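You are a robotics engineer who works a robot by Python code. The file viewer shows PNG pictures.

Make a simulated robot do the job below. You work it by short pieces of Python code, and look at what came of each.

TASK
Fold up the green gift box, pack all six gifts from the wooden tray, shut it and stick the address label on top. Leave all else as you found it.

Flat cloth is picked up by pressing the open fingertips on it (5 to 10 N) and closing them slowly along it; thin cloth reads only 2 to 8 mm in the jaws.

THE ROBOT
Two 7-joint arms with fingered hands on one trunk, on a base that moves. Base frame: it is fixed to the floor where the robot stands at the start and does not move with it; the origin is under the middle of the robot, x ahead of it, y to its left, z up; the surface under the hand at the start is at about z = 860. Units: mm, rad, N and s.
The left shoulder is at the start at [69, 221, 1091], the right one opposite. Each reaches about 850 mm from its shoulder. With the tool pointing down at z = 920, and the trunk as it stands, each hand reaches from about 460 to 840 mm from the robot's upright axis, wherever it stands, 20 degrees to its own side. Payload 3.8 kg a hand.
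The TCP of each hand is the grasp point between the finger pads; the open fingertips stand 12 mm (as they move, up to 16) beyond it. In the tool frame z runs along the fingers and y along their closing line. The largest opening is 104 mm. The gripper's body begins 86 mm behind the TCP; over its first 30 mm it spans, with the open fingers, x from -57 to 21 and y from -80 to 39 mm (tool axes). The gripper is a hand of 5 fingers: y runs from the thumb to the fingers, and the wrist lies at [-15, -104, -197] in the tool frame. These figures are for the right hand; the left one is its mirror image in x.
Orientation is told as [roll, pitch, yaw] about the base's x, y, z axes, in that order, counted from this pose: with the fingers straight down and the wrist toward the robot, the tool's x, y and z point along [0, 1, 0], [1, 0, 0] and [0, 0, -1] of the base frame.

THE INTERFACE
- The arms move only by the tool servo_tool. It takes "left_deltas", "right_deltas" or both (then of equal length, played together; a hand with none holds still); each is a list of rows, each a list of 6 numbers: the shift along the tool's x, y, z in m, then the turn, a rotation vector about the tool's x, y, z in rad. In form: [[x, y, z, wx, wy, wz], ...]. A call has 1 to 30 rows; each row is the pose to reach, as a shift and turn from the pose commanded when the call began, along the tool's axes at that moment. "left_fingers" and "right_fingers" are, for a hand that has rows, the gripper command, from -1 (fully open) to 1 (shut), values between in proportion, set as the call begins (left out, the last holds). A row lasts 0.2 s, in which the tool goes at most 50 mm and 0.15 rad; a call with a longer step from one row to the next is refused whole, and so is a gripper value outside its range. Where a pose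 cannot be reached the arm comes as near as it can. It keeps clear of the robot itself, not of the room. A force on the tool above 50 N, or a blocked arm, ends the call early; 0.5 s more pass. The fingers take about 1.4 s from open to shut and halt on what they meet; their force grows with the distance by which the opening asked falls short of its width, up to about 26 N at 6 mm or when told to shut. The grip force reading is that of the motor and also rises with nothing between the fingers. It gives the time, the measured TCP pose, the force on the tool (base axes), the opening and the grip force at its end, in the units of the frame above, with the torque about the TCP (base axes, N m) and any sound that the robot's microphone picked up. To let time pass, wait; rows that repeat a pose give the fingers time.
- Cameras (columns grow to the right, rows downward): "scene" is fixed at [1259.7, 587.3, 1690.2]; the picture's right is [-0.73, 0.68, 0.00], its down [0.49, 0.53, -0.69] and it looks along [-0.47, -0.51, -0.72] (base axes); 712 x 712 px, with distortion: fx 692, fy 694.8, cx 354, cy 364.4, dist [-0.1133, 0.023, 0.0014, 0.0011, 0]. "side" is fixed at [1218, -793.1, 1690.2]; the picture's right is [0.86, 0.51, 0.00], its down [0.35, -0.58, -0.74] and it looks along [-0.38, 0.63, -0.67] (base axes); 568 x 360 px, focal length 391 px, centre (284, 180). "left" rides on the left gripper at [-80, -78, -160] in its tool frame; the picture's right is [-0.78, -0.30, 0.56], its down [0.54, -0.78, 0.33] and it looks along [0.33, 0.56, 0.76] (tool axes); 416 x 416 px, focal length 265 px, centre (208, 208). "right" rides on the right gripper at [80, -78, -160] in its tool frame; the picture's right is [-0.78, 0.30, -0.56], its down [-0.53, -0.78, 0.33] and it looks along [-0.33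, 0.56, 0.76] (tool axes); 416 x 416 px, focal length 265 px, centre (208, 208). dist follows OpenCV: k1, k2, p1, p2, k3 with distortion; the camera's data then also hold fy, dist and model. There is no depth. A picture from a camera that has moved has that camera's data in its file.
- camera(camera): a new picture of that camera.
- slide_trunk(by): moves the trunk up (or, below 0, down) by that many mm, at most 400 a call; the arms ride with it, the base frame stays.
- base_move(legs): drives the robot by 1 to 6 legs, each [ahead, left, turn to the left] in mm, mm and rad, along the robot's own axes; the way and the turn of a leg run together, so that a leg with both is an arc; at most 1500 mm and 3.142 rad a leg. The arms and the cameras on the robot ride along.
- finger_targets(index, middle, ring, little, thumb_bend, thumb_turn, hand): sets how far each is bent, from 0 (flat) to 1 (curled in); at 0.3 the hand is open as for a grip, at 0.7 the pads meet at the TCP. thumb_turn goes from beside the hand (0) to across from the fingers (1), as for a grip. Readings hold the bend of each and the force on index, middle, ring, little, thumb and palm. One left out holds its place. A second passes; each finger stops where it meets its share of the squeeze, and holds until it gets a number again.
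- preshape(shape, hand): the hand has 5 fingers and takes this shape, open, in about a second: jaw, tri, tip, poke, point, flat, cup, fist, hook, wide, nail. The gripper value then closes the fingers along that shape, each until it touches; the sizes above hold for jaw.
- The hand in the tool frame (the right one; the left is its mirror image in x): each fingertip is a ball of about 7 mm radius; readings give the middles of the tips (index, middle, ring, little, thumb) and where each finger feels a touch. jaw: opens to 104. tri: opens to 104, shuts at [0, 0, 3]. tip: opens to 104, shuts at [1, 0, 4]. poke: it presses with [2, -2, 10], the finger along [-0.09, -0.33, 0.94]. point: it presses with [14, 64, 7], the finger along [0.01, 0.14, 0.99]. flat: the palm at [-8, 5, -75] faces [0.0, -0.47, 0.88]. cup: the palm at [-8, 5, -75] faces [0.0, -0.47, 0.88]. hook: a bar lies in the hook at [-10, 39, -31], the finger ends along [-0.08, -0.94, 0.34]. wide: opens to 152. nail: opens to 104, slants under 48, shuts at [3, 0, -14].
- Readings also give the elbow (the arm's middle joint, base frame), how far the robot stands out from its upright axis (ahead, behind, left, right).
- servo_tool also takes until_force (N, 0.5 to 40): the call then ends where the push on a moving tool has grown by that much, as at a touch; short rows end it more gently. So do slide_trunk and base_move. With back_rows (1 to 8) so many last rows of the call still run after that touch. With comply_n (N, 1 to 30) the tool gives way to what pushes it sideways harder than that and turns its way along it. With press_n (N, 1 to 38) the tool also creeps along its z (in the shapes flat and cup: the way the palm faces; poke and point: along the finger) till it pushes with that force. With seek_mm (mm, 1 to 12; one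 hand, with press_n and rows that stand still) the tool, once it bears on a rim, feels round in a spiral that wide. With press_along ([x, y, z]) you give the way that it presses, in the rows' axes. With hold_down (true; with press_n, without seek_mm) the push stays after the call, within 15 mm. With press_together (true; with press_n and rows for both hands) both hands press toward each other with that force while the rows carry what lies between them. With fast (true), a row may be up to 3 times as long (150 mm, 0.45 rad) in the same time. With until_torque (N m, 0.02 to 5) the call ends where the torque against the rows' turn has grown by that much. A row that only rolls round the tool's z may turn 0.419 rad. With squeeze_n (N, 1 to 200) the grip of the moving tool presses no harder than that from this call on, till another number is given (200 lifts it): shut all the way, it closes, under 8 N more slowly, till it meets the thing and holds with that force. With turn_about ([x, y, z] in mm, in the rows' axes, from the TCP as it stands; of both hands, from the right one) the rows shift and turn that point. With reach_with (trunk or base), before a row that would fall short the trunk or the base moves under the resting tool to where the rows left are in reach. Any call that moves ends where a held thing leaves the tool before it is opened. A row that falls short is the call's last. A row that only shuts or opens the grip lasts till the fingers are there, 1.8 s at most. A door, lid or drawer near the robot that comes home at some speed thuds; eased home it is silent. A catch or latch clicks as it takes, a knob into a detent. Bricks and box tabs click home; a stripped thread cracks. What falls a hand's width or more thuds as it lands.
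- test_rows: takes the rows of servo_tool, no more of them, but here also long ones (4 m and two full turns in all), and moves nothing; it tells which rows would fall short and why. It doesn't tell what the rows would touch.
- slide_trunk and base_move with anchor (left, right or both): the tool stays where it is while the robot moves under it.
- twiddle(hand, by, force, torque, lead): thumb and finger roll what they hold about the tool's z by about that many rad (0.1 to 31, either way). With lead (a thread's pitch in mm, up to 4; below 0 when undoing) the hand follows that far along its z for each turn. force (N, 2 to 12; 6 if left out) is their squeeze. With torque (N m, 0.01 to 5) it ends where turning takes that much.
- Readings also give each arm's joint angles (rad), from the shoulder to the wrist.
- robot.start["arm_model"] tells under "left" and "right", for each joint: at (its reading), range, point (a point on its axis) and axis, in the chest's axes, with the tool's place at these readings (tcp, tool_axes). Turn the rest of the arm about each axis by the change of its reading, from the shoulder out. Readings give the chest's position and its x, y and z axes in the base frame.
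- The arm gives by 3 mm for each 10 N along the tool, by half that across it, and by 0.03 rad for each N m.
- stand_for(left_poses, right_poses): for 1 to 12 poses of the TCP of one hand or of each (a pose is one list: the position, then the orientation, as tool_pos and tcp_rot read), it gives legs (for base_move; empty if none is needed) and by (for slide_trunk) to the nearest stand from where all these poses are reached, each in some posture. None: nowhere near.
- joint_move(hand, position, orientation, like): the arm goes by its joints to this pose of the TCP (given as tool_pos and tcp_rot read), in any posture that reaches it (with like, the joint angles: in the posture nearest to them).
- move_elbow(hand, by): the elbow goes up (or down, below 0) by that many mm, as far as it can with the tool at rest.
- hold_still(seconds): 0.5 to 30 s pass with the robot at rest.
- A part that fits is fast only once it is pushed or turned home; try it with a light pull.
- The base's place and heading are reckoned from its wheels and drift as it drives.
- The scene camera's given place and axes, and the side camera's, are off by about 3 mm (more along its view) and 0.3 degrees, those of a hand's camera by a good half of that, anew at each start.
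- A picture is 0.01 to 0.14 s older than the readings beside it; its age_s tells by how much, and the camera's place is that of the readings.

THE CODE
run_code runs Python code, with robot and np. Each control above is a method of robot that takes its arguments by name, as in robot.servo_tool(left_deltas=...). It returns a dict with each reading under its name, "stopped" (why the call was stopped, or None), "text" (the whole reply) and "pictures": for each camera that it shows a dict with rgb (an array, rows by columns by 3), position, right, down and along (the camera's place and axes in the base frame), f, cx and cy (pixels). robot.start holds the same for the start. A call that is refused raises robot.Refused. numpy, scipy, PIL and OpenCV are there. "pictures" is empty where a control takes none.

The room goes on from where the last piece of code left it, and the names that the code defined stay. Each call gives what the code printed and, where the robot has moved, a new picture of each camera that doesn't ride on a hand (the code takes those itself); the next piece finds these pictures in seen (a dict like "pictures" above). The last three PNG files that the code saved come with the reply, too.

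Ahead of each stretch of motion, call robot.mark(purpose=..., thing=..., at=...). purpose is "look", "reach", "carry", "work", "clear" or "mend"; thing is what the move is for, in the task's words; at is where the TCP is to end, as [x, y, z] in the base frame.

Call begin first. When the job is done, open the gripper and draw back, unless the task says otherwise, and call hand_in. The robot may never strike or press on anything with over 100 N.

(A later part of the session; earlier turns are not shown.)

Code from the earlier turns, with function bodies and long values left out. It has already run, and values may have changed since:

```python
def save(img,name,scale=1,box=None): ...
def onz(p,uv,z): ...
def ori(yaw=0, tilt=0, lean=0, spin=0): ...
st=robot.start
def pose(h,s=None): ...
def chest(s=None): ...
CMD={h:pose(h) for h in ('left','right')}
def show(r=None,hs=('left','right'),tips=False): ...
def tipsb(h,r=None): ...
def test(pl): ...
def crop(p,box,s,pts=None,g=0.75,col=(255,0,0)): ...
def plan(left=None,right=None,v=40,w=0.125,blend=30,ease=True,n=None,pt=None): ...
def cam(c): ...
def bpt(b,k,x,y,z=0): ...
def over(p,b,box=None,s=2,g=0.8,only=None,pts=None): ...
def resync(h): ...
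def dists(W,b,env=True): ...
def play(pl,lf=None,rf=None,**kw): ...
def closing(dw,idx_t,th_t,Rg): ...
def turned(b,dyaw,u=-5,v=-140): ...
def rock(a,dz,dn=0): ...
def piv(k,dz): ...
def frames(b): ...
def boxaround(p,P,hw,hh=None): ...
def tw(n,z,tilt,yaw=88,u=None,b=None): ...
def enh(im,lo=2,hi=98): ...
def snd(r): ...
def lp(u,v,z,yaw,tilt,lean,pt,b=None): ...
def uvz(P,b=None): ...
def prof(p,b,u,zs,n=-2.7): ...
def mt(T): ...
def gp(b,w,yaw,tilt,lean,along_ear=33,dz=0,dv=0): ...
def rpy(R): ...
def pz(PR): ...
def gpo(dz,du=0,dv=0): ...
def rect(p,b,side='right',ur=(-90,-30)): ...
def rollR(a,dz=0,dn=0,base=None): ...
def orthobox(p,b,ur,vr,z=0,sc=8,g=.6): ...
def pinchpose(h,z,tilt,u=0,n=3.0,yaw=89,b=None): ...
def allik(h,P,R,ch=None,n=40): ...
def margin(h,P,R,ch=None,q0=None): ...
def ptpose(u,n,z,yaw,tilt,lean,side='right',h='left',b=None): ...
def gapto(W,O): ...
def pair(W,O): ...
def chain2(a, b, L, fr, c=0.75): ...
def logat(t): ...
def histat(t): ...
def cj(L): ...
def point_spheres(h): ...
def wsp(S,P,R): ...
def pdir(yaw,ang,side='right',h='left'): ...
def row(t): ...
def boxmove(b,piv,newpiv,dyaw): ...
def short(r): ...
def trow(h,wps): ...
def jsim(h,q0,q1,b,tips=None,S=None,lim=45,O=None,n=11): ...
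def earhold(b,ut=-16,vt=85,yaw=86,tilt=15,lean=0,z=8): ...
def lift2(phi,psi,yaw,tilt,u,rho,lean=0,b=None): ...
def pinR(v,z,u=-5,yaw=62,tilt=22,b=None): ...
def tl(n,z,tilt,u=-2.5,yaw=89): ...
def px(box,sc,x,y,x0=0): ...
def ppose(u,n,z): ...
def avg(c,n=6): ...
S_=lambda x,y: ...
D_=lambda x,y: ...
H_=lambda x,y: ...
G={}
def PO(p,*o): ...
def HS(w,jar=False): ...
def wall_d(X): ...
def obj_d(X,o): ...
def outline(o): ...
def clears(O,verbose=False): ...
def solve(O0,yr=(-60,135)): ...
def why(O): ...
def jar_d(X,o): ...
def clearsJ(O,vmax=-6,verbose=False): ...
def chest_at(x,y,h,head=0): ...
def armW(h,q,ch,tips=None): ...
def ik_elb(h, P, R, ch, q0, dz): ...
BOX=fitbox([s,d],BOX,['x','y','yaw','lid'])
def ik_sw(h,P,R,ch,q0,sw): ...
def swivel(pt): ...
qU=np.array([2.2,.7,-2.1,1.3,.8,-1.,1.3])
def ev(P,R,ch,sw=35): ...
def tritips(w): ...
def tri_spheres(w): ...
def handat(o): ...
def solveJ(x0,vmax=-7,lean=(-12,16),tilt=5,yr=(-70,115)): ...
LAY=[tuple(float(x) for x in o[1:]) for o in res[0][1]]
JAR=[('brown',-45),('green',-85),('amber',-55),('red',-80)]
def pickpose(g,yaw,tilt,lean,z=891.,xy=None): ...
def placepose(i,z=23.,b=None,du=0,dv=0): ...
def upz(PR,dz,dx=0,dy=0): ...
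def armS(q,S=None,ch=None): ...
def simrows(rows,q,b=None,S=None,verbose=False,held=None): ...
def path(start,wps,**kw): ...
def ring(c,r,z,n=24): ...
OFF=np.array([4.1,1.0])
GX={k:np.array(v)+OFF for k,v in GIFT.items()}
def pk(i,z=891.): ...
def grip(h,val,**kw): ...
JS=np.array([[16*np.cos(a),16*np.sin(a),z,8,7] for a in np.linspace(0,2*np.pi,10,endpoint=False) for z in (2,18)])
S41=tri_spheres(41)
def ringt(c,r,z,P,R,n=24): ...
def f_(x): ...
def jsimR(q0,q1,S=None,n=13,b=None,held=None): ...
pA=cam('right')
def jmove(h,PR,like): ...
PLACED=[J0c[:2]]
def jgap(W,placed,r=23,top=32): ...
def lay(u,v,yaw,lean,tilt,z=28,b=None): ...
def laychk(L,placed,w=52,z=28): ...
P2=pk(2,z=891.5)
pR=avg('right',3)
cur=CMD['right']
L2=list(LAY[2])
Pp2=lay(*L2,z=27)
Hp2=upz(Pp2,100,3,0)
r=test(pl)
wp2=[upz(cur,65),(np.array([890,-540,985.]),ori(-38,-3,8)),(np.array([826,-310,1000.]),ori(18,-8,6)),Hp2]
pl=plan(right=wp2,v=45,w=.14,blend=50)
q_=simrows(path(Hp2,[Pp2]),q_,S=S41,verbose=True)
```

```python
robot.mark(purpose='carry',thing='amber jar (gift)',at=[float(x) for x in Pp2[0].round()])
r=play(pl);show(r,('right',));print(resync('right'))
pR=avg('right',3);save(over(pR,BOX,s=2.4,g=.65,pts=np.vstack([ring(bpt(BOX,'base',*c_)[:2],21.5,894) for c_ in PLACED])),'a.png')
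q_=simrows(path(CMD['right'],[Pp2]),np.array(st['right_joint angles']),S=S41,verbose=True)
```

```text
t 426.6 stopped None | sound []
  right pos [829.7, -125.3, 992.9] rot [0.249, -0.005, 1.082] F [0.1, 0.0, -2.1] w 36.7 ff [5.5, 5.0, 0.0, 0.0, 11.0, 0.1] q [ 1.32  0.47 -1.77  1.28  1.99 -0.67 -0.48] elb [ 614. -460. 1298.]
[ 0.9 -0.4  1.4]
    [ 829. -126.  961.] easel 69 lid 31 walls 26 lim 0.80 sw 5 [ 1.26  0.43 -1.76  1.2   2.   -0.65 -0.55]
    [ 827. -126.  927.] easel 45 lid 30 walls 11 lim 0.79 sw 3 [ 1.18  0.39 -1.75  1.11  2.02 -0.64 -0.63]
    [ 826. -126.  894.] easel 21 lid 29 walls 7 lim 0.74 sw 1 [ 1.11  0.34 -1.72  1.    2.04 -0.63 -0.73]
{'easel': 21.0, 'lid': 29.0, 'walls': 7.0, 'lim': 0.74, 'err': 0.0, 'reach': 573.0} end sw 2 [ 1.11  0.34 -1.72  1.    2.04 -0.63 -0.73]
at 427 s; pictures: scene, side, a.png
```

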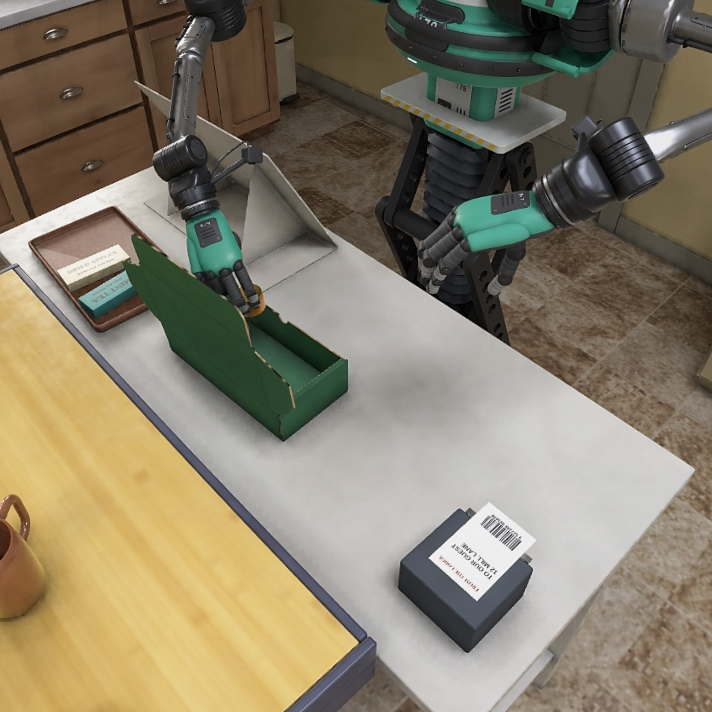

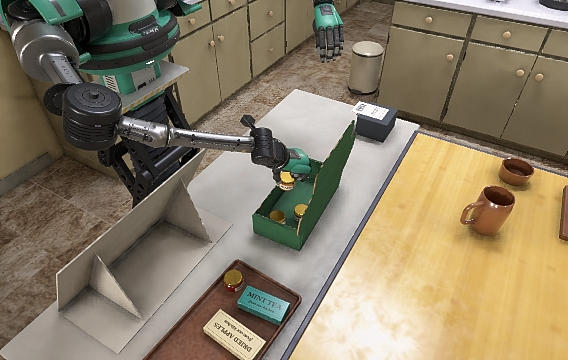

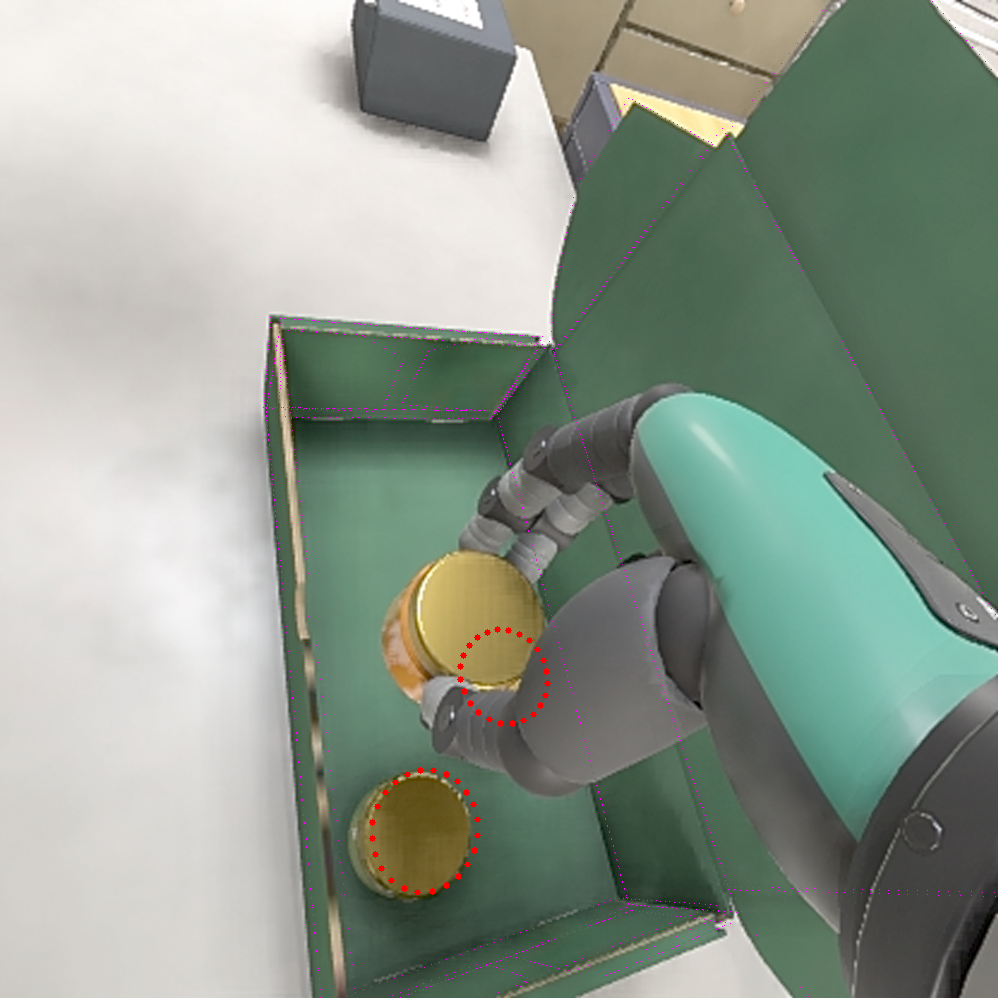

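```python
PLACED[1]=uvz(onz(pR,px((0,0,416,416),2.4,420,834),894))[0][:2];print(PLACED)
pl=plan(right=[upz(Pp2,45,1,0),upz(Pp2,5)],v=28,blend=20)
r=play(pl);show(r,('right',))
assert r['stopped'] is None
W,pt=armS(np.array(st['right_joint angles']),S41);print('easel',dists(W,BOX)['easel'].min())
pl=plan(right=[upz(Pp2,-7)],n=4,ease=False)
r=play(pl,until_force=2.5);show(r,('right',));print(resync('right'),uvz(pose('right')[0]))
pR=cam('right');save(over(pR,BOX,s=2.2,g=.6),'a.png')
```

```text
[array([ 20.8, -29.6]), array([-29.7, -84.4])]
t 428.3 stopped None | sound []
  right pos [825.4, -127.6, 898.3] rot [0.246, 0.007, 1.093] F [0.2, -0.4, -0.6] w 36.2 ff [6.2, 4.6, 0.1, 0.0, 11.1, 0.1] q [ 1.12  0.35 -1.73  1.02  2.03 -0.64 -0.71] elb [ 606. -426. 1242.]
easel 24.980704654463352
t 429.5 stopped stopped in row 4 (right hand): the force on the tool changed by as much as was asked; the commanded pose now lies on the row's line, as far along as the tool got | sound []
  right pos [825.0, -126.8, 893.6] rot [0.244, 0.005, 1.093] F [-0.7, 0.8, 0.7] w 36.2 ff [6.0, 5.7, 0.0, 0.0, 11.8, 0.0] q [ 1.1   0.34 -1.72  1.    2.03 -0.64 -0.73] elb [ 603. -422. 1239.]
[ 0.6 -0.8 -0.3] [[-30.5 -29.3  30.6]]
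at 430 s; pictures: scene, side, a.png
```

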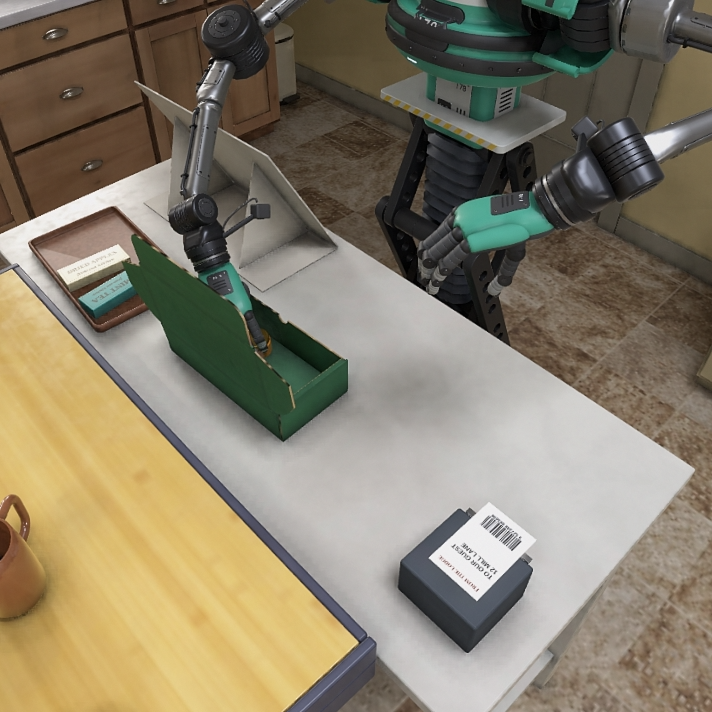

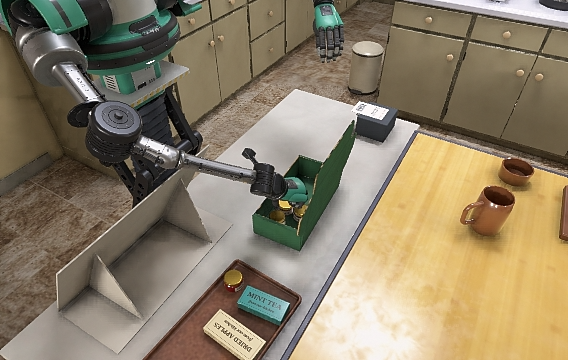

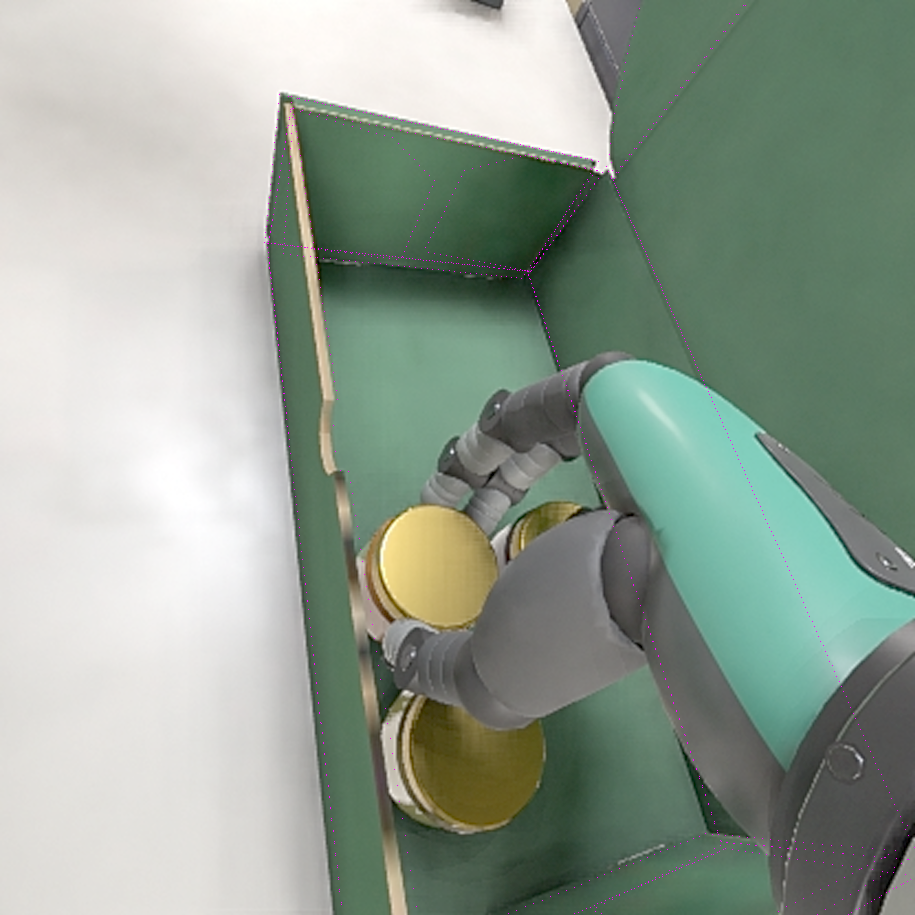

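```python
PLACED.append(np.array([-31,-30.5]))
print(onz(pA,px((0,0,416,416),2,412,398),898))
for L in [LAY[3],(22,-93,45,-12,0),(24,-92,48,-12,0),(23,-91,50,-8,0),(23,-92,45,-6,0),(22,-92,40,-6,0),(22,-91,45,0,0)]:
    laychk(L,PLACED,w=48)
    PR=lay(*L);q,e=ik_sw('right',*PR,chest(),np.array(st['right_joint angles']),10);W,pt=armS(q);print('    easel',round(dists(W,BOX)['easel'].min()),round(e,1),q.round(2))
for yaw in (-20,-40,-55,-70,-80):
  for lean,tilt in((-12,0),(-6,0)):
    PR=pickpose('red',yaw,tilt,lean,z=890,xy=GX['red']);q,e=ik_sw('right',*PR,chest(),qU,30);W,pt=armS(q);D=dists(W,BOX);i=D['easel'].argmin()
    print(yaw,lean,round(e,1),round(D['easel'].min()),W[i].round(),'lid',round(D['wr'].min()),round(D['tuck'].min()),q.round(2))
```

```text
[ 849.86 -401.99  898.  ]
[ 22.2 -94.8  44.9 -12.    1.7] {'front': 33.0, 'back': 5.5, 'ir': 4.6, 'sr': 7.7, 'lid': 6.2, 'wr': 20.5} jars [7.2, 8.5, 47.0] c-c [65.2, 53.0, 83.4]
    easel 19 0.0 [ 1.2   0.46 -1.9   1.28  0.8  -0.4   0.45]
[ 22 -93  45 -12   0] {'front': 34.1, 'back': 4.7, 'ir': 6.9, 'sr': 10.2, 'lid': 5.9, 'wr': 22.0} jars [5.4, 7.2, 46.4] c-c [63.4, 52.4, 81.9]
    easel 23 0.0 [ 1.21  0.44 -1.9   1.26  0.85 -0.43  0.42]
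[ 24 -92  48 -12   0] {'front': 36.9, 'back': 4.7, 'ir': 6.1, 'sr': 10.8, 'lid': 5.9, 'wr': 22.0} jars [4.1, 9.4, 45.8] c-c [62.5, 54.2, 82.5]
    easel 25 0.0 [ 1.21  0.44 -1.89  1.24  0.95 -0.4   0.27]
[ 23 -91  50  -8   0] {'front': 39.6, 'back': 5.0, 'ir': 4.9, 'sr': 8.4, 'lid': 3.0, 'wr': 19.4} jars [2.8, 10.1, 44.1] c-c [61.4, 53.1, 81.1]
    easel 29 0.0 [ 1.21  0.44 -1.87  1.19  1.26 -0.38 -0.03]
[ 23 -92  45  -6   0] {'front': 39.4, 'back': 0.9, 'ir': 5.7, 'sr': 6.1, 'lid': 1.9, 'wr': 13.3} jars [6.6, 8.3, 47.8] c-c [62.4, 53.2, 81.8]
    easel 29 0.0 [ 1.21  0.44 -1.87  1.19  1.19 -0.39  0.13]
[ 22 -92  40  -6   0] {'front': 36.9, 'back': -0.9, 'ir': 4.8, 'sr': 5.3, 'lid': 1.0, 'wr': 12.1} jars [8.9, 5.0, 50.0] c-c [62.4, 52.3, 81.2]
    easel 27 0.0 [ 1.21  0.44 -1.88  1.23  1.   -0.42  0.39]
[ 22 -91  45   0   0] {'front': 42.5, 'back': -0.9, 'ir': 1.3, 'sr': 2.0, 'lid': -3.4, 'wr': 6.4} jars [6.1, 8.0, 46.7] c-c [61.4, 52.1, 80.4]
    easel 33 0.0 [ 1.2   0.43 -1.85  1.12  1.55 -0.39 -0.18]
-20 -12 0.0 12 [ 716. -383. 1148.   30.    8.] lid 111 132 [ 1.44  0.64 -2.27  1.5   0.65 -0.98  1.77]
-20 -6 0.0 5 [ 728. -381. 1121.   42.    8.] lid 119 141 [ 1.45  0.7  -2.27  1.54  0.59 -0.89  1.84]
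-40 -12 0.0 30 [ 725. -370. 1165.   30.    8.] lid 71 87 [ 1.43  0.52 -2.25  1.37  0.87 -1.15  1.93]
-40 -6 0.0 22 [ 720. -379. 1158.   30.    8.] lid 82 100 [ 1.44  0.59 -2.26  1.45  0.79 -1.08  2.03]
-55 -12 0.0 43 [ 736. -360. 1171.   30.    8.] lid 37 57 [ 1.4   0.44 -2.22  1.24  1.04 -1.25  2.03]
-55 -6 0.0 35 [ 731. -367. 1166.   30.    8.] lid 51 73 [ 1.42  0.51 -2.24  1.34  0.96 -1.19  2.15]
-70 -12 0.0 53 [ 738. -359. 1185.   30.    8.] lid 7 48 [ 1.37  0.36 -2.2   1.07  1.21 -1.34  2.11]
-70 -6 0.0 47 [ 733. -366. 1181.   30.    8.] lid 24 59 [ 1.4   0.43 -2.22  1.2   1.13 -1.28  2.25]
-80 -12 0.0 58 [ 739. -358. 1190.   30.    8.] lid -1 59 [ 1.34  0.31 -2.18  0.94  1.31 -1.4   2.16]
-80 -6 0.0 54 [ 736. -363. 1187.   30.    8.] lid 16 63 [ 1.38  0.38 -2.2   1.09  1.24 -1.34  2.31]
at 430 s; pictures: none, as the robot has not moved
```

```python
cur=CMD['right']
LAY[3]=(23,-92.5,46,-12,0);JAR[3]=('red',-60);GX['red']=np.array([847.,-402.])
P3=pk(3,z=890.5);H3=upz(P3,80,-8,-4);print(P3[0])
E0=(cur[0]+np.array([0,-25,112.]),ori(52,-3,10))
wpb=[upz(cur,80,2,0),E0]
pl=plan(right=wpb,v=45,blend=30)
q0=simrows(pl['right'],np.array(st['right_joint angles']),S=tri_spheres(48),verbose=True)
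q1,e=ik_sw('right',*H3,chest(),qU,42);print(q1.round(2),e)
jsimR(q0,q1,tri_spheres(50),n=11)
q_=simrows(path(H3,[upz(P3,30),P3]),q1,verbose=True)
Pp3=lay(*LAY[3],z=27);Hp3=upz(Pp3,100,-4,2)
wp3=[upz(P3,70,-3,0),(np.array([835,-320,1005.]),ori(-20,0,-12)),(np.array([850,-240,1002.]),ori(20,0,-12)),Hp3]
q_=simrows(path(P3,wp3,v=45,w=.14,blend=50),q_,S=S41,held=JS,verbose=True)
q_=simrows(path(Hp3,[Pp3]),q_,S=S41,verbose=True)
```

```text
[ 847.68 -401.6   894.22]
    [ 826. -128.  912.] easel 34 lid 30 walls 6 lim 0.77 sw 2 [ 1.15  0.37 -1.73  1.06  2.01 -0.64 -0.67]
    [ 827. -128.  948.] easel 60 lid 32 walls 15 lim 0.81 sw 4 [ 1.23  0.42 -1.75  1.18  1.99 -0.66 -0.58]
    [ 827. -138.  986.] easel 81 lid 38 walls 45 lim 0.74 sw 8 [ 1.35  0.5  -1.82  1.35  1.89 -0.62 -0.34]
    [ 826. -148.  999.] easel 85 lid 43 walls 59 lim 0.67 sw 11 [ 1.43  0.54 -1.89  1.45  1.78 -0.58 -0.14]
    [ 826. -153. 1005.] easel 87 lid 45 walls 64 lim 0.64 sw 13 [ 1.47  0.56 -1.92  1.49  1.73 -0.56 -0.05]
{'easel': 35.0, 'lid': 30.0, 'walls': 6.0, 'lim': 0.64, 'err': 0.0, 'reach': 565.0} end sw 13 [ 1.47  0.56 -1.92  1.49  1.73 -0.56 -0.05]
[ 1.73  0.43 -2.45  1.44  1.31 -1.26  2.11] 7.631773480092545e-06
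   [ 826. -153. 1005.] [10.  3. 53.] easel 87 lid 45 walls 64 table 130 sw 13
   [ 815. -170.  992.] [12. 11. 45.] easel 94 lid 52 walls 54 table 112 sw 15
   [ 807. -189.  980.] [12. 18. 36.] easel 92 lid 59 walls 42 table 97 sw 18
   [ 802. -211.  970.] [10. 24. 25.] easel 90 lid 64 walls 20 table 85 sw 21
   [ 800. -234.  963.] [ 5. 28. 13.] easel 88 lid 66 walls 0 table 76 sw 24
   [ 800. -258.  957.] [-1. 29. -1.] easel 87 lid 67 walls 4 table 70 sw 26
   [ 804. -285.  954.] [ -7.  28. -15.] easel 86 lid 65 walls 37 table 67 sw 29
   [ 810. -313.  953.] [-12.  23. -28.] easel 86 lid 68 walls 55 table 68 sw 32
   [ 818. -342.  956.] [-15.  17. -40.] easel 86 lid 65 walls 76 table 74 sw 35
   [ 828. -374.  963.] [-15.   9. -50.] easel 86 lid 58 walls 100 table 85 sw 38
   [ 840. -406.  974.] [-12.   0. -60.] easel 87 lid 61 walls 128 table 102 sw 41
    [ 844. -403.  948.] easel 79 lid 47 walls 114 lim 0.12 sw 42 [ 1.65  0.39 -2.45  1.36  1.3  -1.23  2.11]
    [ 847. -402.  921.] easel 72 lid 30 walls 108 lim 0.12 sw 43 [ 1.58  0.35 -2.45  1.27  1.29 -1.2   2.11]
    [ 848. -402.  894.] easel 57 lid 24 walls 88 lim 0.11 sw 43 [ 1.5   0.32 -2.45  1.18  1.29 -1.16  2.1 ]
{'easel': 58.0, 'lid': 24.0, 'walls': 88.0, 'lim': 0.11, 'err': 0.0, 'reach': 549.0} end sw 44 [ 1.5   0.32 -2.45  1.18  1.29 -1.16  2.1 ]
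    [ 847. -402.  914.] easel 68 lid 27 walls 105 lim 0.12 sw 43 [ 1.56  0.34 -2.45  1.25  1.29 -1.19  2.11]
    [ 845. -398.  950.] easel 78 lid 49 walls 116 lim 0.12 sw 42 [ 1.66  0.39 -2.45  1.37  1.29 -1.22  2.1 ]
    [ 842. -382.  974.] easel 78 lid 61 walls 112 lim 0.11 sw 42 [ 1.74  0.41 -2.46  1.5   1.24 -1.21  2.07]
    [ 841. -367.  982.] easel 72 lid 74 walls 104 lim 0.10 sw 42 [ 1.78  0.41 -2.47  1.58  1.17 -1.18  2.03]
    [ 839. -351.  990.] easel 66 lid 85 walls 96 lim 0.09 sw 42 [ 1.82  0.41 -2.48  1.65  1.11 -1.14  1.99]
    [ 837. -335.  997.] easel 61 lid 78 walls 85 lim 0.08 sw 42 [ 1.85  0.41 -2.48  1.71  1.05 -1.1   1.95]
    [ 836. -319. 1003.] easel 58 lid 68 walls 75 lim 0.08 sw 42 [ 1.88  0.41 -2.49  1.75  0.99 -1.05  1.9 ]
    [ 838. -304. 1004.] easel 56 lid 60 walls 64 lim 0.07 sw 43 [ 1.89  0.4  -2.5   1.78  0.94 -0.99  1.84]
    [ 841. -288. 1004.] easel 54 lid 51 walls 53 lim 0.06 sw 43 [ 1.89  0.39 -2.5   1.78  0.88 -0.92  1.78]
    [ 844. -273. 1003.] easel 53 lid 45 walls 43 lim 0.06 sw 44 [ 1.9   0.38 -2.51  1.78  0.83 -0.84  1.72]
    [ 847. -257. 1003.] easel 53 lid 41 walls 37 lim 0.05 sw 44 [ 1.9   0.37 -2.51  1.78  0.78 -0.76  1.66]
    [ 851. -242. 1002.] easel 56 lid 37 walls 35 lim 0.04 sw 45 [ 1.9   0.36 -2.52  1.76  0.74 -0.67  1.59]
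    [ 857. -227. 1000.] easel 60 lid 32 walls 35 lim 0.03 sw 46 [ 1.89  0.34 -2.53  1.72  0.71 -0.56  1.51]
    [ 864. -212.  998.] easel 67 lid 26 walls 35 lim 0.03 sw 47 [ 1.88  0.32 -2.54  1.67  0.71 -0.45  1.42]
    [ 871. -198.  996.] easel 66 lid 21 walls 36 lim 0.03 sw 48 [ 1.86  0.29 -2.54  1.6   0.74 -0.33  1.28]
    [ 876. -188.  994.] easel 65 lid 18 walls 38 lim 0.03 sw 48 [ 1.85  0.27 -2.54  1.55  0.8  -0.25  1.15]
    [ 878. -183.  994.] easel 65 lid 17 walls 39 lim 0.03 sw 49 [ 1.84  0.27 -2.54  1.53  0.85 -0.22  1.07]
{'easel': 54.0, 'lid': 18.0, 'walls': 35.0, 'lim': 0.03, 'err': 0.0, 'reach': 539.0} end sw 49 [ 1.84  0.27 -2.54  1.53  0.85 -0.22  1.07]
    [ 880. -184.  960.] easel 61 lid 13 walls 23 lim 0.08 sw 45 [ 1.72  0.28 -2.49  1.45  0.78 -0.23  1.07]
    [ 881. -185.  927.] easel 57 lid 9 walls 10 lim 0.11 sw 42 [ 1.61  0.27 -2.45  1.36  0.71 -0.22  1.07]
    [ 882. -185.  894.] easel 47 lid 7 walls 5 lim 0.15 sw 40 [ 1.5   0.25 -2.42  1.25  0.66 -0.2   1.07]
{'easel': 47.0, 'lid': 8.0, 'walls': 6.0, 'lim': 0.08, 'err': 0.0, 'reach': 537.0} end sw 41 [ 1.5   0.25 -2.42  1.25  0.66 -0.2   1.07]
at 430 s; pictures: none, as the robot has not moved
```

```python
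wpb=[upz(cur,85,2,0),(np.array([822,-215,1003.]),ori(30,-8,3)),(np.array([825,-320,997.]),ori(-25,-4,-8)),H3]
pl=plan(right=wpb,v=45,w=.14,blend=45)
q0=simrows(pl['right'],np.array(st['right_joint angles']),S=tri_spheres(48),verbose=True)
q_=simrows(path(H3,[upz(P3,30),P3]),q0,verbose=True)
q_=simrows(path(P3,wp3,v=45,w=.14,blend=50),q_,S=S41,held=JS,verbose=False)
q_=simrows(path(Hp3,[Pp3]),q_,S=S41,verbose=True)
```

```text
[ 826. -128.  913.] easel 35 lid 30 walls 5 lim 0.77 sw 2 [ 1.15  0.37 -1.73  1.07  2.01 -0.64 -0.67]
    [ 827. -129.  951.] easel 62 lid 32 walls 17 lim 0.81 sw 4 [ 1.24  0.43 -1.76  1.19  1.98 -0.65 -0.56]
    [ 827. -145.  982.] easel 79 lid 39 walls 42 lim 0.71 sw 9 [ 1.37  0.52 -1.85  1.37  1.86 -0.6  -0.27]
    [ 825. -165.  989.] easel 78 lid 46 walls 48 lim 0.62 sw 14 [ 1.46  0.57 -1.95  1.49  1.67 -0.54  0.05]
    [ 824. -185.  995.] easel 78 lid 53 walls 54 lim 0.56 sw 16 [ 1.52  0.61 -2.    1.58  1.44 -0.56  0.37]
    [ 823. -205. 1000.] easel 79 lid 55 walls 55 lim 0.55 sw 16 [ 1.55  0.65 -2.01  1.66  1.25 -0.63  0.64]
    [ 822. -222. 1002.] easel 76 lid 56 walls 50 lim 0.55 sw 15 [ 1.55  0.68 -2.01  1.72  1.1  -0.72  0.85]
    [ 823. -237. 1002.] easel 70 lid 55 walls 49 lim 0.56 sw 15 [ 1.55  0.7  -2.01  1.75  0.99 -0.8   1.03]
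    [ 823. -252. 1001.] easel 65 lid 56 walls 49 lim 0.56 sw 14 [ 1.54  0.72 -2.    1.78  0.92 -0.89  1.19]
    [ 823. -267. 1000.] easel 62 lid 58 walls 52 lim 0.56 sw 14 [ 1.54  0.72 -2.    1.79  0.86 -0.99  1.33]
    [ 824. -282.  999.] easel 59 lid 61 walls 61 lim 0.56 sw 14 [ 1.53  0.72 -2.    1.79  0.83 -1.08  1.45]
    [ 824. -297.  998.] easel 58 lid 68 walls 71 lim 0.57 sw 14 [ 1.53  0.71 -2.    1.79  0.82 -1.17  1.56]
    [ 825. -312.  997.] easel 58 lid 73 walls 77 lim 0.57 sw 14 [ 1.52  0.7  -2.    1.77  0.82 -1.25  1.66]
    [ 827. -329.  994.] easel 61 lid 84 walls 84 lim 0.57 sw 14 [ 1.51  0.69 -1.99  1.74  0.84 -1.33  1.75]
    [ 830. -347.  990.] easel 64 lid 92 walls 94 lim 0.58 sw 14 [ 1.49  0.68 -1.99  1.68  0.86 -1.39  1.82]
    [ 833. -367.  985.] easel 67 lid 79 walls 105 lim 0.57 sw 14 [ 1.47  0.66 -1.98  1.61  0.89 -1.44  1.88]
    [ 836. -386.  979.] easel 72 lid 67 walls 116 lim 0.52 sw 15 [ 1.45  0.64 -1.97  1.53  0.93 -1.48  1.94]
    [ 839. -400.  976.] easel 78 lid 62 walls 125 lim 0.50 sw 15 [ 1.44  0.63 -1.96  1.47  0.96 -1.51  1.97]
    [ 840. -406.  974.] easel 80 lid 61 walls 129 lim 0.48 sw 15 [ 1.43  0.62 -1.96  1.44  0.97 -1.52  1.99]
{'easel': 36.0, 'lid': 30.0, 'walls': 6.0, 'lim': 0.48, 'err': 0.0, 'reach': 564.0} end sw 16 [ 1.43  0.62 -1.96  1.44  0.97 -1.52  1.99]
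    [ 844. -403.  948.] easel 68 lid 47 walls 114 lim 0.53 sw 16 [ 1.38  0.57 -1.97  1.36  0.95 -1.48  1.99]
    [ 847. -402.  921.] easel 52 lid 30 walls 108 lim 0.58 sw 16 [ 1.32  0.52 -1.98  1.27  0.94 -1.43  1.99]
    [ 848. -402.  894.] easel 36 lid 24 walls 88 lim 0.58 sw 17 [ 1.27  0.48 -1.99  1.18  0.93 -1.38  1.99]
{'easel': 36.0, 'lid': 24.0, 'walls': 88.0, 'lim': 0.53, 'err': 0.0, 'reach': 549.0} end sw 18 [ 1.27  0.48 -1.99  1.18  0.93 -1.38  1.99]
{'easel': 48.0, 'lid': 18.0, 'walls': 35.0, 'lim': 0.32, 'err': 0.0, 'reach': 539.0} end sw 30 [ 1.66  0.44 -2.24  1.53  1.02 -0.4   0.63]
    [ 880. -184.  960.] easel 61 lid 13 walls 23 lim 0.34 sw 28 [ 1.57  0.42 -2.23  1.45  0.94 -0.37  0.66]
    [ 881. -185.  927.] easel 55 lid 9 walls 10 lim 0.35 sw 28 [ 1.48  0.39 -2.21  1.36  0.88 -0.33  0.68]
    [ 882. -185.  894.] easel 38 lid 7 walls 5 lim 0.36 sw 27 [ 1.39  0.35 -2.21  1.25  0.84 -0.29  0.68]
{'easel': 39.0, 'lid': 8.0, 'walls': 6.0, 'lim': 0.34, 'err': 0.0, 'reach': 537.0} end sw 27 [ 1.39  0.35 -2.21  1.25  0.84 -0.29  0.68]
at 430 s; pictures: none, as the robot has not moved
```

```python
robot.mark(purpose='clear',thing='amber jar (gift)',at=[float(x) for x in upz(cur,85,2,0)[0].round()])
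r=grip('right',0.08);show(r,('right',))
assert r['right_grip_width']>44
robot.mark(purpose='reach',thing='red jar (gift)',at=[float(x) for x in P3[0].round()])
r=play(pl);show(r,('right',));print(resync('right'))
pR=avg('right',3);save(crop(pR,(20,130,260,380),4,pts=np.vstack([ring(GX[k],21.5,898) for k in ('red',)]+[np.array([v+np.r_[OFF,0] for k,v in G.items() if k[:3] in('min','app')])])),'a.png')
q_=simrows(path(CMD['right'],[upz(P3,30),P3]),np.array(st['right_joint angles']),verbose=True)
```

```text
t 431.0 stopped None | sound []
  right pos [825.4, -128.2, 893.7] rot [0.245, 0.008, 1.092] F [-0.2, -0.4, 0.3] w 47.6 ff [0.0, 0.1, 0.0, 0.1, 0.1, 0.0] q [ 1.1   0.34 -1.72  1.    2.03 -0.64 -0.73] elb [ 605. -426. 1241.]
t 435.2 stopped None | sound []
  right pos [839.5, -405.9, 974.2] rot [-0.207, -0.002, -1.054] F [0.1, -0.3, 0.3] w 47.6 ff [0.0, 0.1, 0.1, 0.1, 0.0, 0.1] q [ 1.54  0.58 -2.13  1.45  1.08 -1.45  2.04] elb [ 608. -494. 1348.]
[-0.6  0.7  0.8]
    [ 843. -403.  948.] easel 75 lid 47 walls 114 lim 0.43 sw 24 [ 1.48  0.53 -2.13  1.37  1.06 -1.4   2.04]
    [ 847. -402.  921.] easel 60 lid 30 walls 108 lim 0.43 sw 25 [ 1.42  0.49 -2.14  1.28  1.05 -1.36  2.04]
    [ 848. -402.  894.] easel 44 lid 24 walls 88 lim 0.42 sw 26 [ 1.36  0.44 -2.15  1.18  1.04 -1.31  2.04]
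{'easel': 45.0, 'lid': 24.0, 'walls': 88.0, 'lim': 0.42, 'err': 0.0, 'reach': 548.0} end sw 26 [ 1.36  0.44 -2.15  1.18  1.04 -1.31  2.04]
at 435 s; pictures: scene, side, a.png
```

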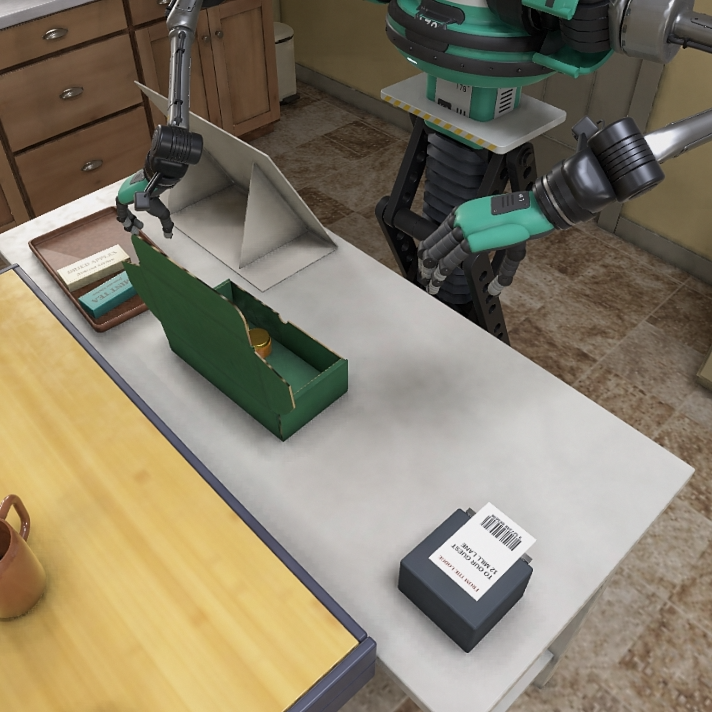

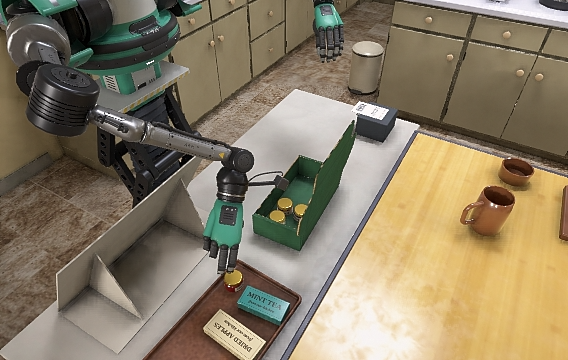

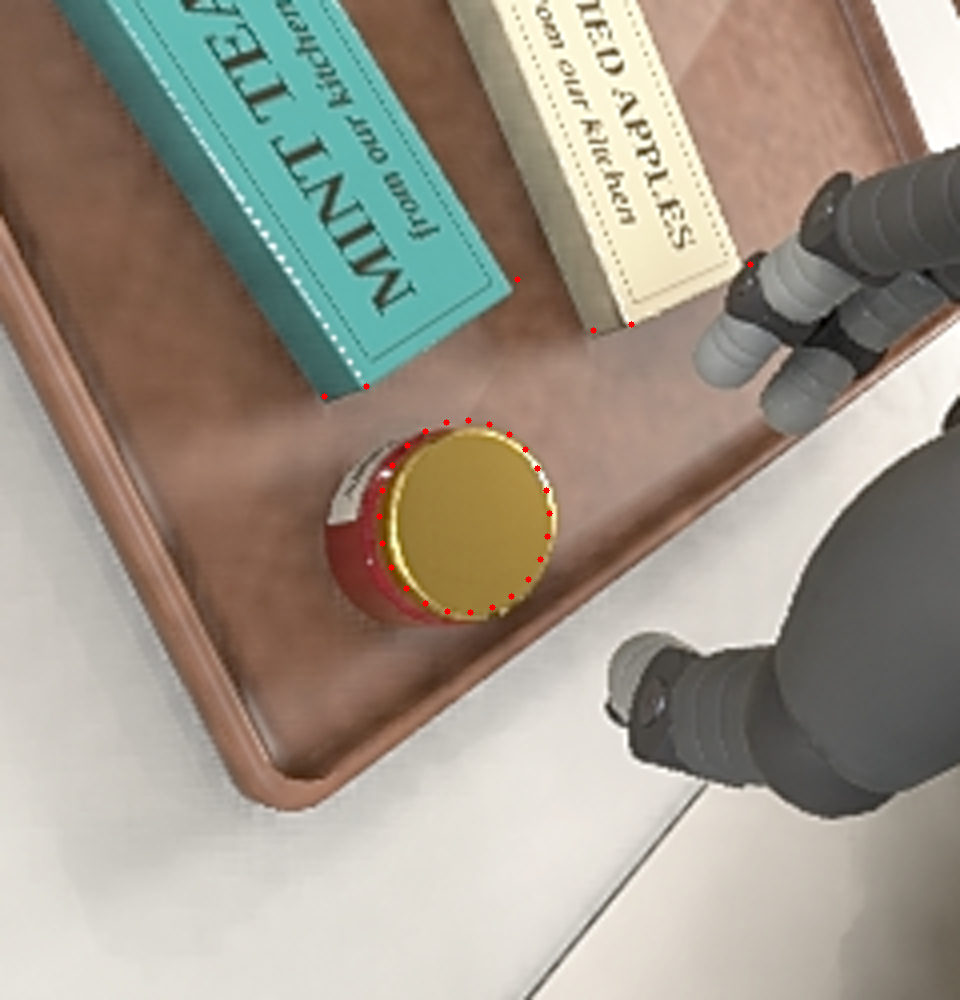

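```python
c3=onz(pR,px((20,130,260,380),4,472,523),898);print(c3);GX['red']=c3[:2]
pRed=pR
P3=pk(3,z=890.5)
pl=plan(right=[upz(P3,35),P3],v=28,blend=20)
r=play(pl,rf=-0.15);show(r,('right',));print(tipsb('right').round(1))
assert r['stopped'] is None and max(r['right_finger forces'])<.6
r=grip('right',1,squeeze_n=12);show(r,('right',));print(r['right_fingertips'],r['right_touch'])
pR=avg('right',3);save(crop(pR,(130,185,270,325),7,pts=tipsb('right'),g=.7),'a.png')
print(resync('right'));cur=CMD['right']
wp3=[upz(cur,70,-3,0),(np.array([835,-320,1005.]),ori(-20,0,-12)),(np.array([850,-240,1002.]),ori(20,0,-12)),Hp3]
pl=plan(right=wp3,v=45,w=.14,blend=50)
q_=simrows(pl['right'],np.array(st['right_joint angles']),S=S41,held=JS,verbose=True)
q_=simrows(path(Hp3,[Pp3]),q_,S=S41,verbose=True)
```

```text
[ 844.92 -401.69  898.  ]
t 436.4 stopped None | sound []
  right pos [849.0, -402.4, 893.4] rot [-0.208, -0.001, -1.044] F [-0.5, 0.6, 0.2] w 58.4 ff [0.0, 0.0, 0.0, 0.0, 0.0, 0.1] q [ 1.35  0.44 -2.14  1.18  1.03 -1.31  2.04] elb [ 616. -456. 1295.]
[[ 875.  -430.5  887.6]
 [ 859.4 -438.6  891. ]
 [ 834.3 -403.6  952.1]
 [ 824.3 -408.2  961.9]
 [ 829.5 -371.1  890.5]]
t 437.7 stopped None | sound []
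  right pos [849.0, -402.5, 893.9] rot [-0.208, -0.001, -1.044] F [-0.6, -0.3, 0.8] w 37.8 ff [3.6, 2.9, 0.0, 0.0, 6.6, 0.0] q [ 1.35  0.44 -2.14  1.18  1.03 -1.31  2.04] elb [ 616. -456. 1295.]
[[9.4, 25.9, 4.2], [-9.3, 26.9, 4.4], [-25.8, -7.5, -57.9], [-36.2, -8.0, -62.4], [-0.9, -28.1, 2.5]] [[7.2, 21.2, 5.1], [-7.1, 21.6, 6.1], None, None, [-0.1, -22.1, 5.2]]
[-3.4  1.  -0.1]
    [ 845. -402.  913.] easel 54 lid 30 walls 105 lim 0.43 sw 25 [ 1.39  0.48 -2.14  1.25  1.04 -1.35  2.04]
    [ 843. -398.  950.] easel 72 lid 50 walls 116 lim 0.44 sw 24 [ 1.48  0.53 -2.13  1.38  1.04 -1.4   2.03]
    [ 841. -382.  973.] easel 71 lid 62 walls 111 lim 0.43 sw 23 [ 1.54  0.57 -2.14  1.5   1.   -1.4   1.98]
    [ 839. -367.  982.] easel 67 lid 75 walls 104 lim 0.41 sw 23 [ 1.58  0.57 -2.15  1.58  0.96 -1.37  1.93]
    [ 838. -351.  990.] easel 64 lid 86 walls 96 lim 0.40 sw 23 [ 1.61  0.58 -2.17  1.65  0.91 -1.33  1.87]
    [ 836. -335.  997.] easel 61 lid 78 walls 85 lim 0.39 sw 23 [ 1.63  0.59 -2.18  1.71  0.87 -1.29  1.8 ]
    [ 836. -319. 1003.] easel 58 lid 68 walls 75 lim 0.38 sw 24 [ 1.66  0.59 -2.19  1.75  0.83 -1.24  1.74]
    [ 838. -303. 1004.] easel 56 lid 60 walls 64 lim 0.37 sw 24 [ 1.67  0.59 -2.2   1.77  0.79 -1.17  1.66]
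    [ 841. -288. 1004.] easel 54 lid 50 walls 52 lim 0.36 sw 24 [ 1.68  0.58 -2.21  1.78  0.76 -1.09  1.59]
    [ 844. -272. 1003.] easel 53 lid 45 walls 43 lim 0.34 sw 25 [ 1.68  0.57 -2.22  1.78  0.73 -1.01  1.51]
    [ 847. -257. 1003.] easel 53 lid 41 walls 37 lim 0.33 sw 26 [ 1.69  0.56 -2.23  1.77  0.71 -0.92  1.42]
    [ 851. -242. 1002.] easel 56 lid 37 walls 35 lim 0.32 sw 27 [ 1.7   0.55 -2.24  1.75  0.71 -0.82  1.33]
    [ 857. -227. 1000.] easel 60 lid 32 walls 35 lim 0.31 sw 28 [ 1.7   0.52 -2.26  1.72  0.72 -0.71  1.22]
    [ 864. -212.  998.] easel 67 lid 26 walls 35 lim 0.28 sw 30 [ 1.71  0.49 -2.29  1.66  0.76 -0.59  1.11]
    [ 871. -198.  996.] easel 66 lid 21 walls 36 lim 0.23 sw 34 [ 1.73  0.43 -2.33  1.6   0.84 -0.45  0.98]
    [ 876. -188.  994.] easel 65 lid 18 walls 38 lim 0.18 sw 38 [ 1.76  0.38 -2.39  1.55  0.92 -0.34  0.88]
    [ 878. -183.  994.] easel 65 lid 17 walls 39 lim 0.15 sw 41 [ 1.77  0.35 -2.42  1.52  0.97 -0.29  0.84]
{'easel': 54.0, 'lid': 18.0, 'walls': 35.0, 'lim': 0.15, 'err': 0.0, 'reach': 537.0} end sw 41 [ 1.77  0.35 -2.42  1.52  0.97 -0.29  0.84]
    [ 880. -184.  960.] easel 61 lid 13 walls 23 lim 0.18 sw 38 [ 1.66  0.34 -2.38  1.45  0.88 -0.28  0.86]
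    [ 881. -185.  927.] easel 56 lid 9 walls 10 lim 0.21 sw 36 [ 1.56  0.33 -2.35  1.35  0.81 -0.27  0.87]
    [ 882. -185.  894.] easel 43 lid 7 walls 5 lim 0.24 sw 35 [ 1.45  0.3  -2.33  1.25  0.76 -0.24  0.87]
{'easel': 44.0, 'lid': 8.0, 'walls': 6.0, 'lim': 0.18, 'err': 0.0, 'reach': 538.0} end sw 35 [ 1.45  0.3  -2.33  1.25  0.76 -0.24  0.87]
at 438 s; pictures: scene, side, a.png
```

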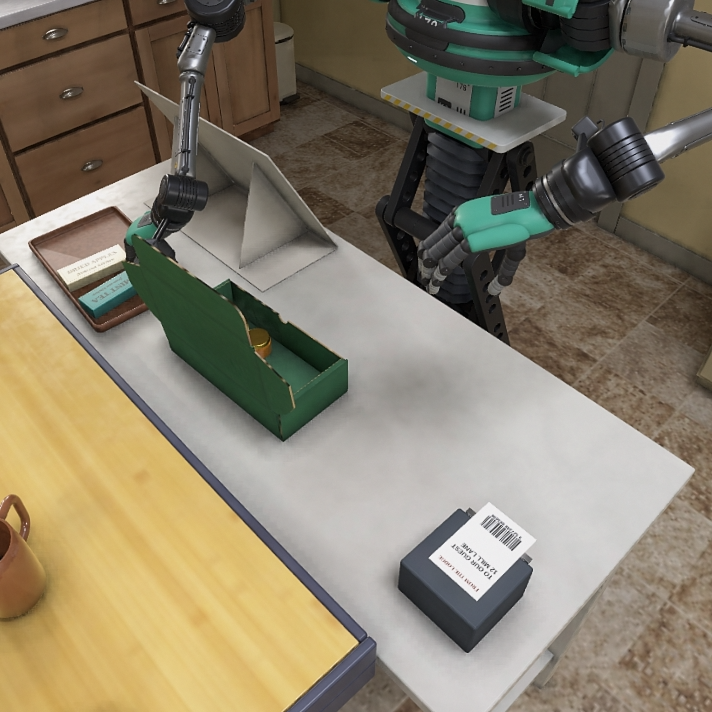

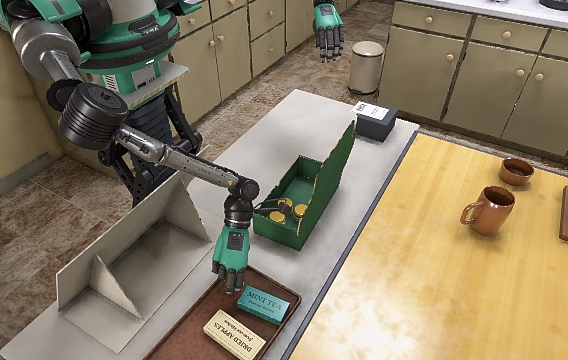

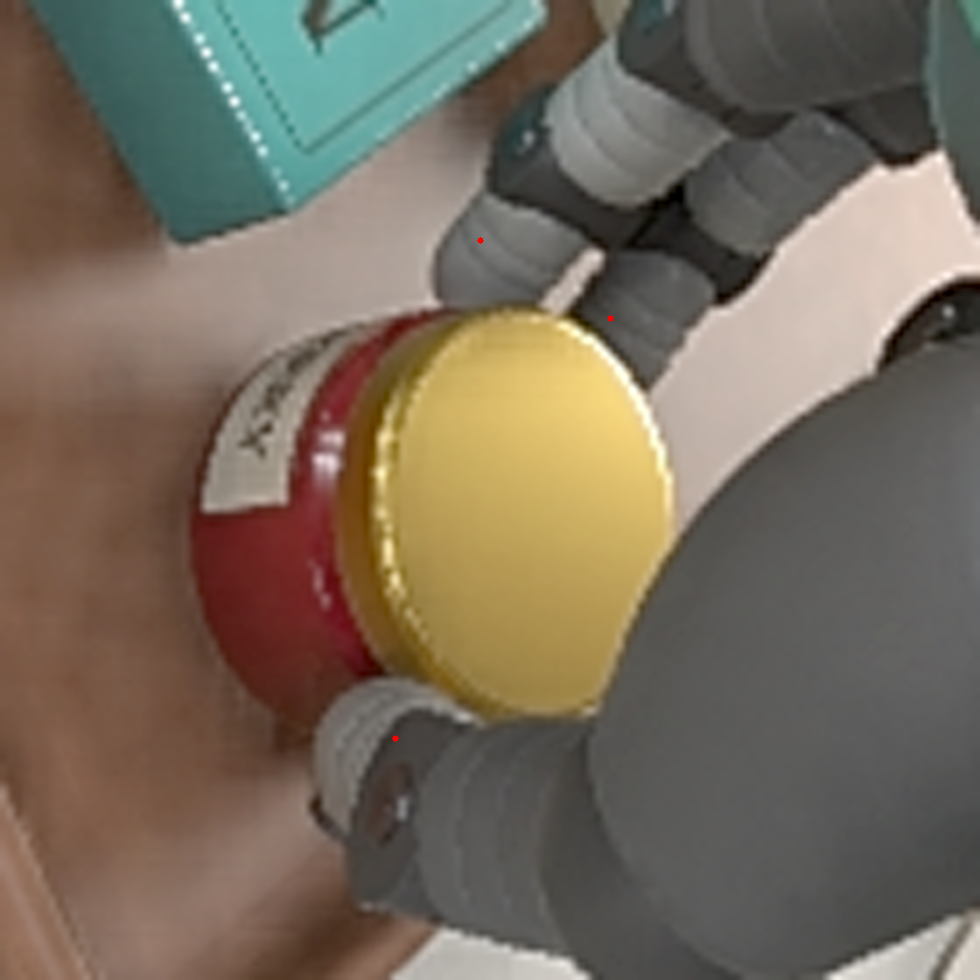

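```python
robot.mark(purpose='carry',thing='red jar (gift)',at=[float(x) for x in Pp3[0].round()])
r=play(pl);show(r,('right',));print(resync('right'))
pR=avg('right',3);save(over(pR,BOX,s=2.4,g=.65,pts=np.vstack([ring(bpt(BOX,'base',*c_)[:2],21.5,894) for c_ in PLACED])),'a.png')
q_=simrows(path(CMD['right'],[Pp3]),np.array(st['right_joint angles']),S=S41,verbose=True)
```

```text
t 441.6 stopped None | sound []
  right pos [879.9, -182.0, 993.9] rot [-0.207, -0.002, 0.874] F [0.6, 0.4, -0.9] w 36.4 ff [6.0, 5.4, 0.0, 0.1, 11.4, 0.0] q [ 1.63  0.47 -2.18  1.53  1.02 -0.43  0.58] elb [ 623. -464. 1367.]
[-1.7 -0.9 -0.2]
    [ 880. -184.  960.] easel 61 lid 13 walls 23 lim 0.39 sw 25 [ 1.54  0.44 -2.17  1.45  0.94 -0.4   0.61]
    [ 881. -185.  927.] easel 54 lid 9 walls 10 lim 0.40 sw 25 [ 1.45  0.41 -2.17  1.36  0.89 -0.36  0.63]
    [ 882. -185.  894.] easel 37 lid 7 walls 5 lim 0.40 sw 24 [ 1.37  0.37 -2.16  1.25  0.85 -0.31  0.63]
{'easel': 37.0, 'lid': 8.0, 'walls': 6.0, 'lim': 0.39, 'err': 0.0, 'reach': 537.0} end sw 25 [ 1.37  0.37 -2.16  1.25  0.85 -0.31  0.63]
at 442 s; pictures: scene, side, a.png
```

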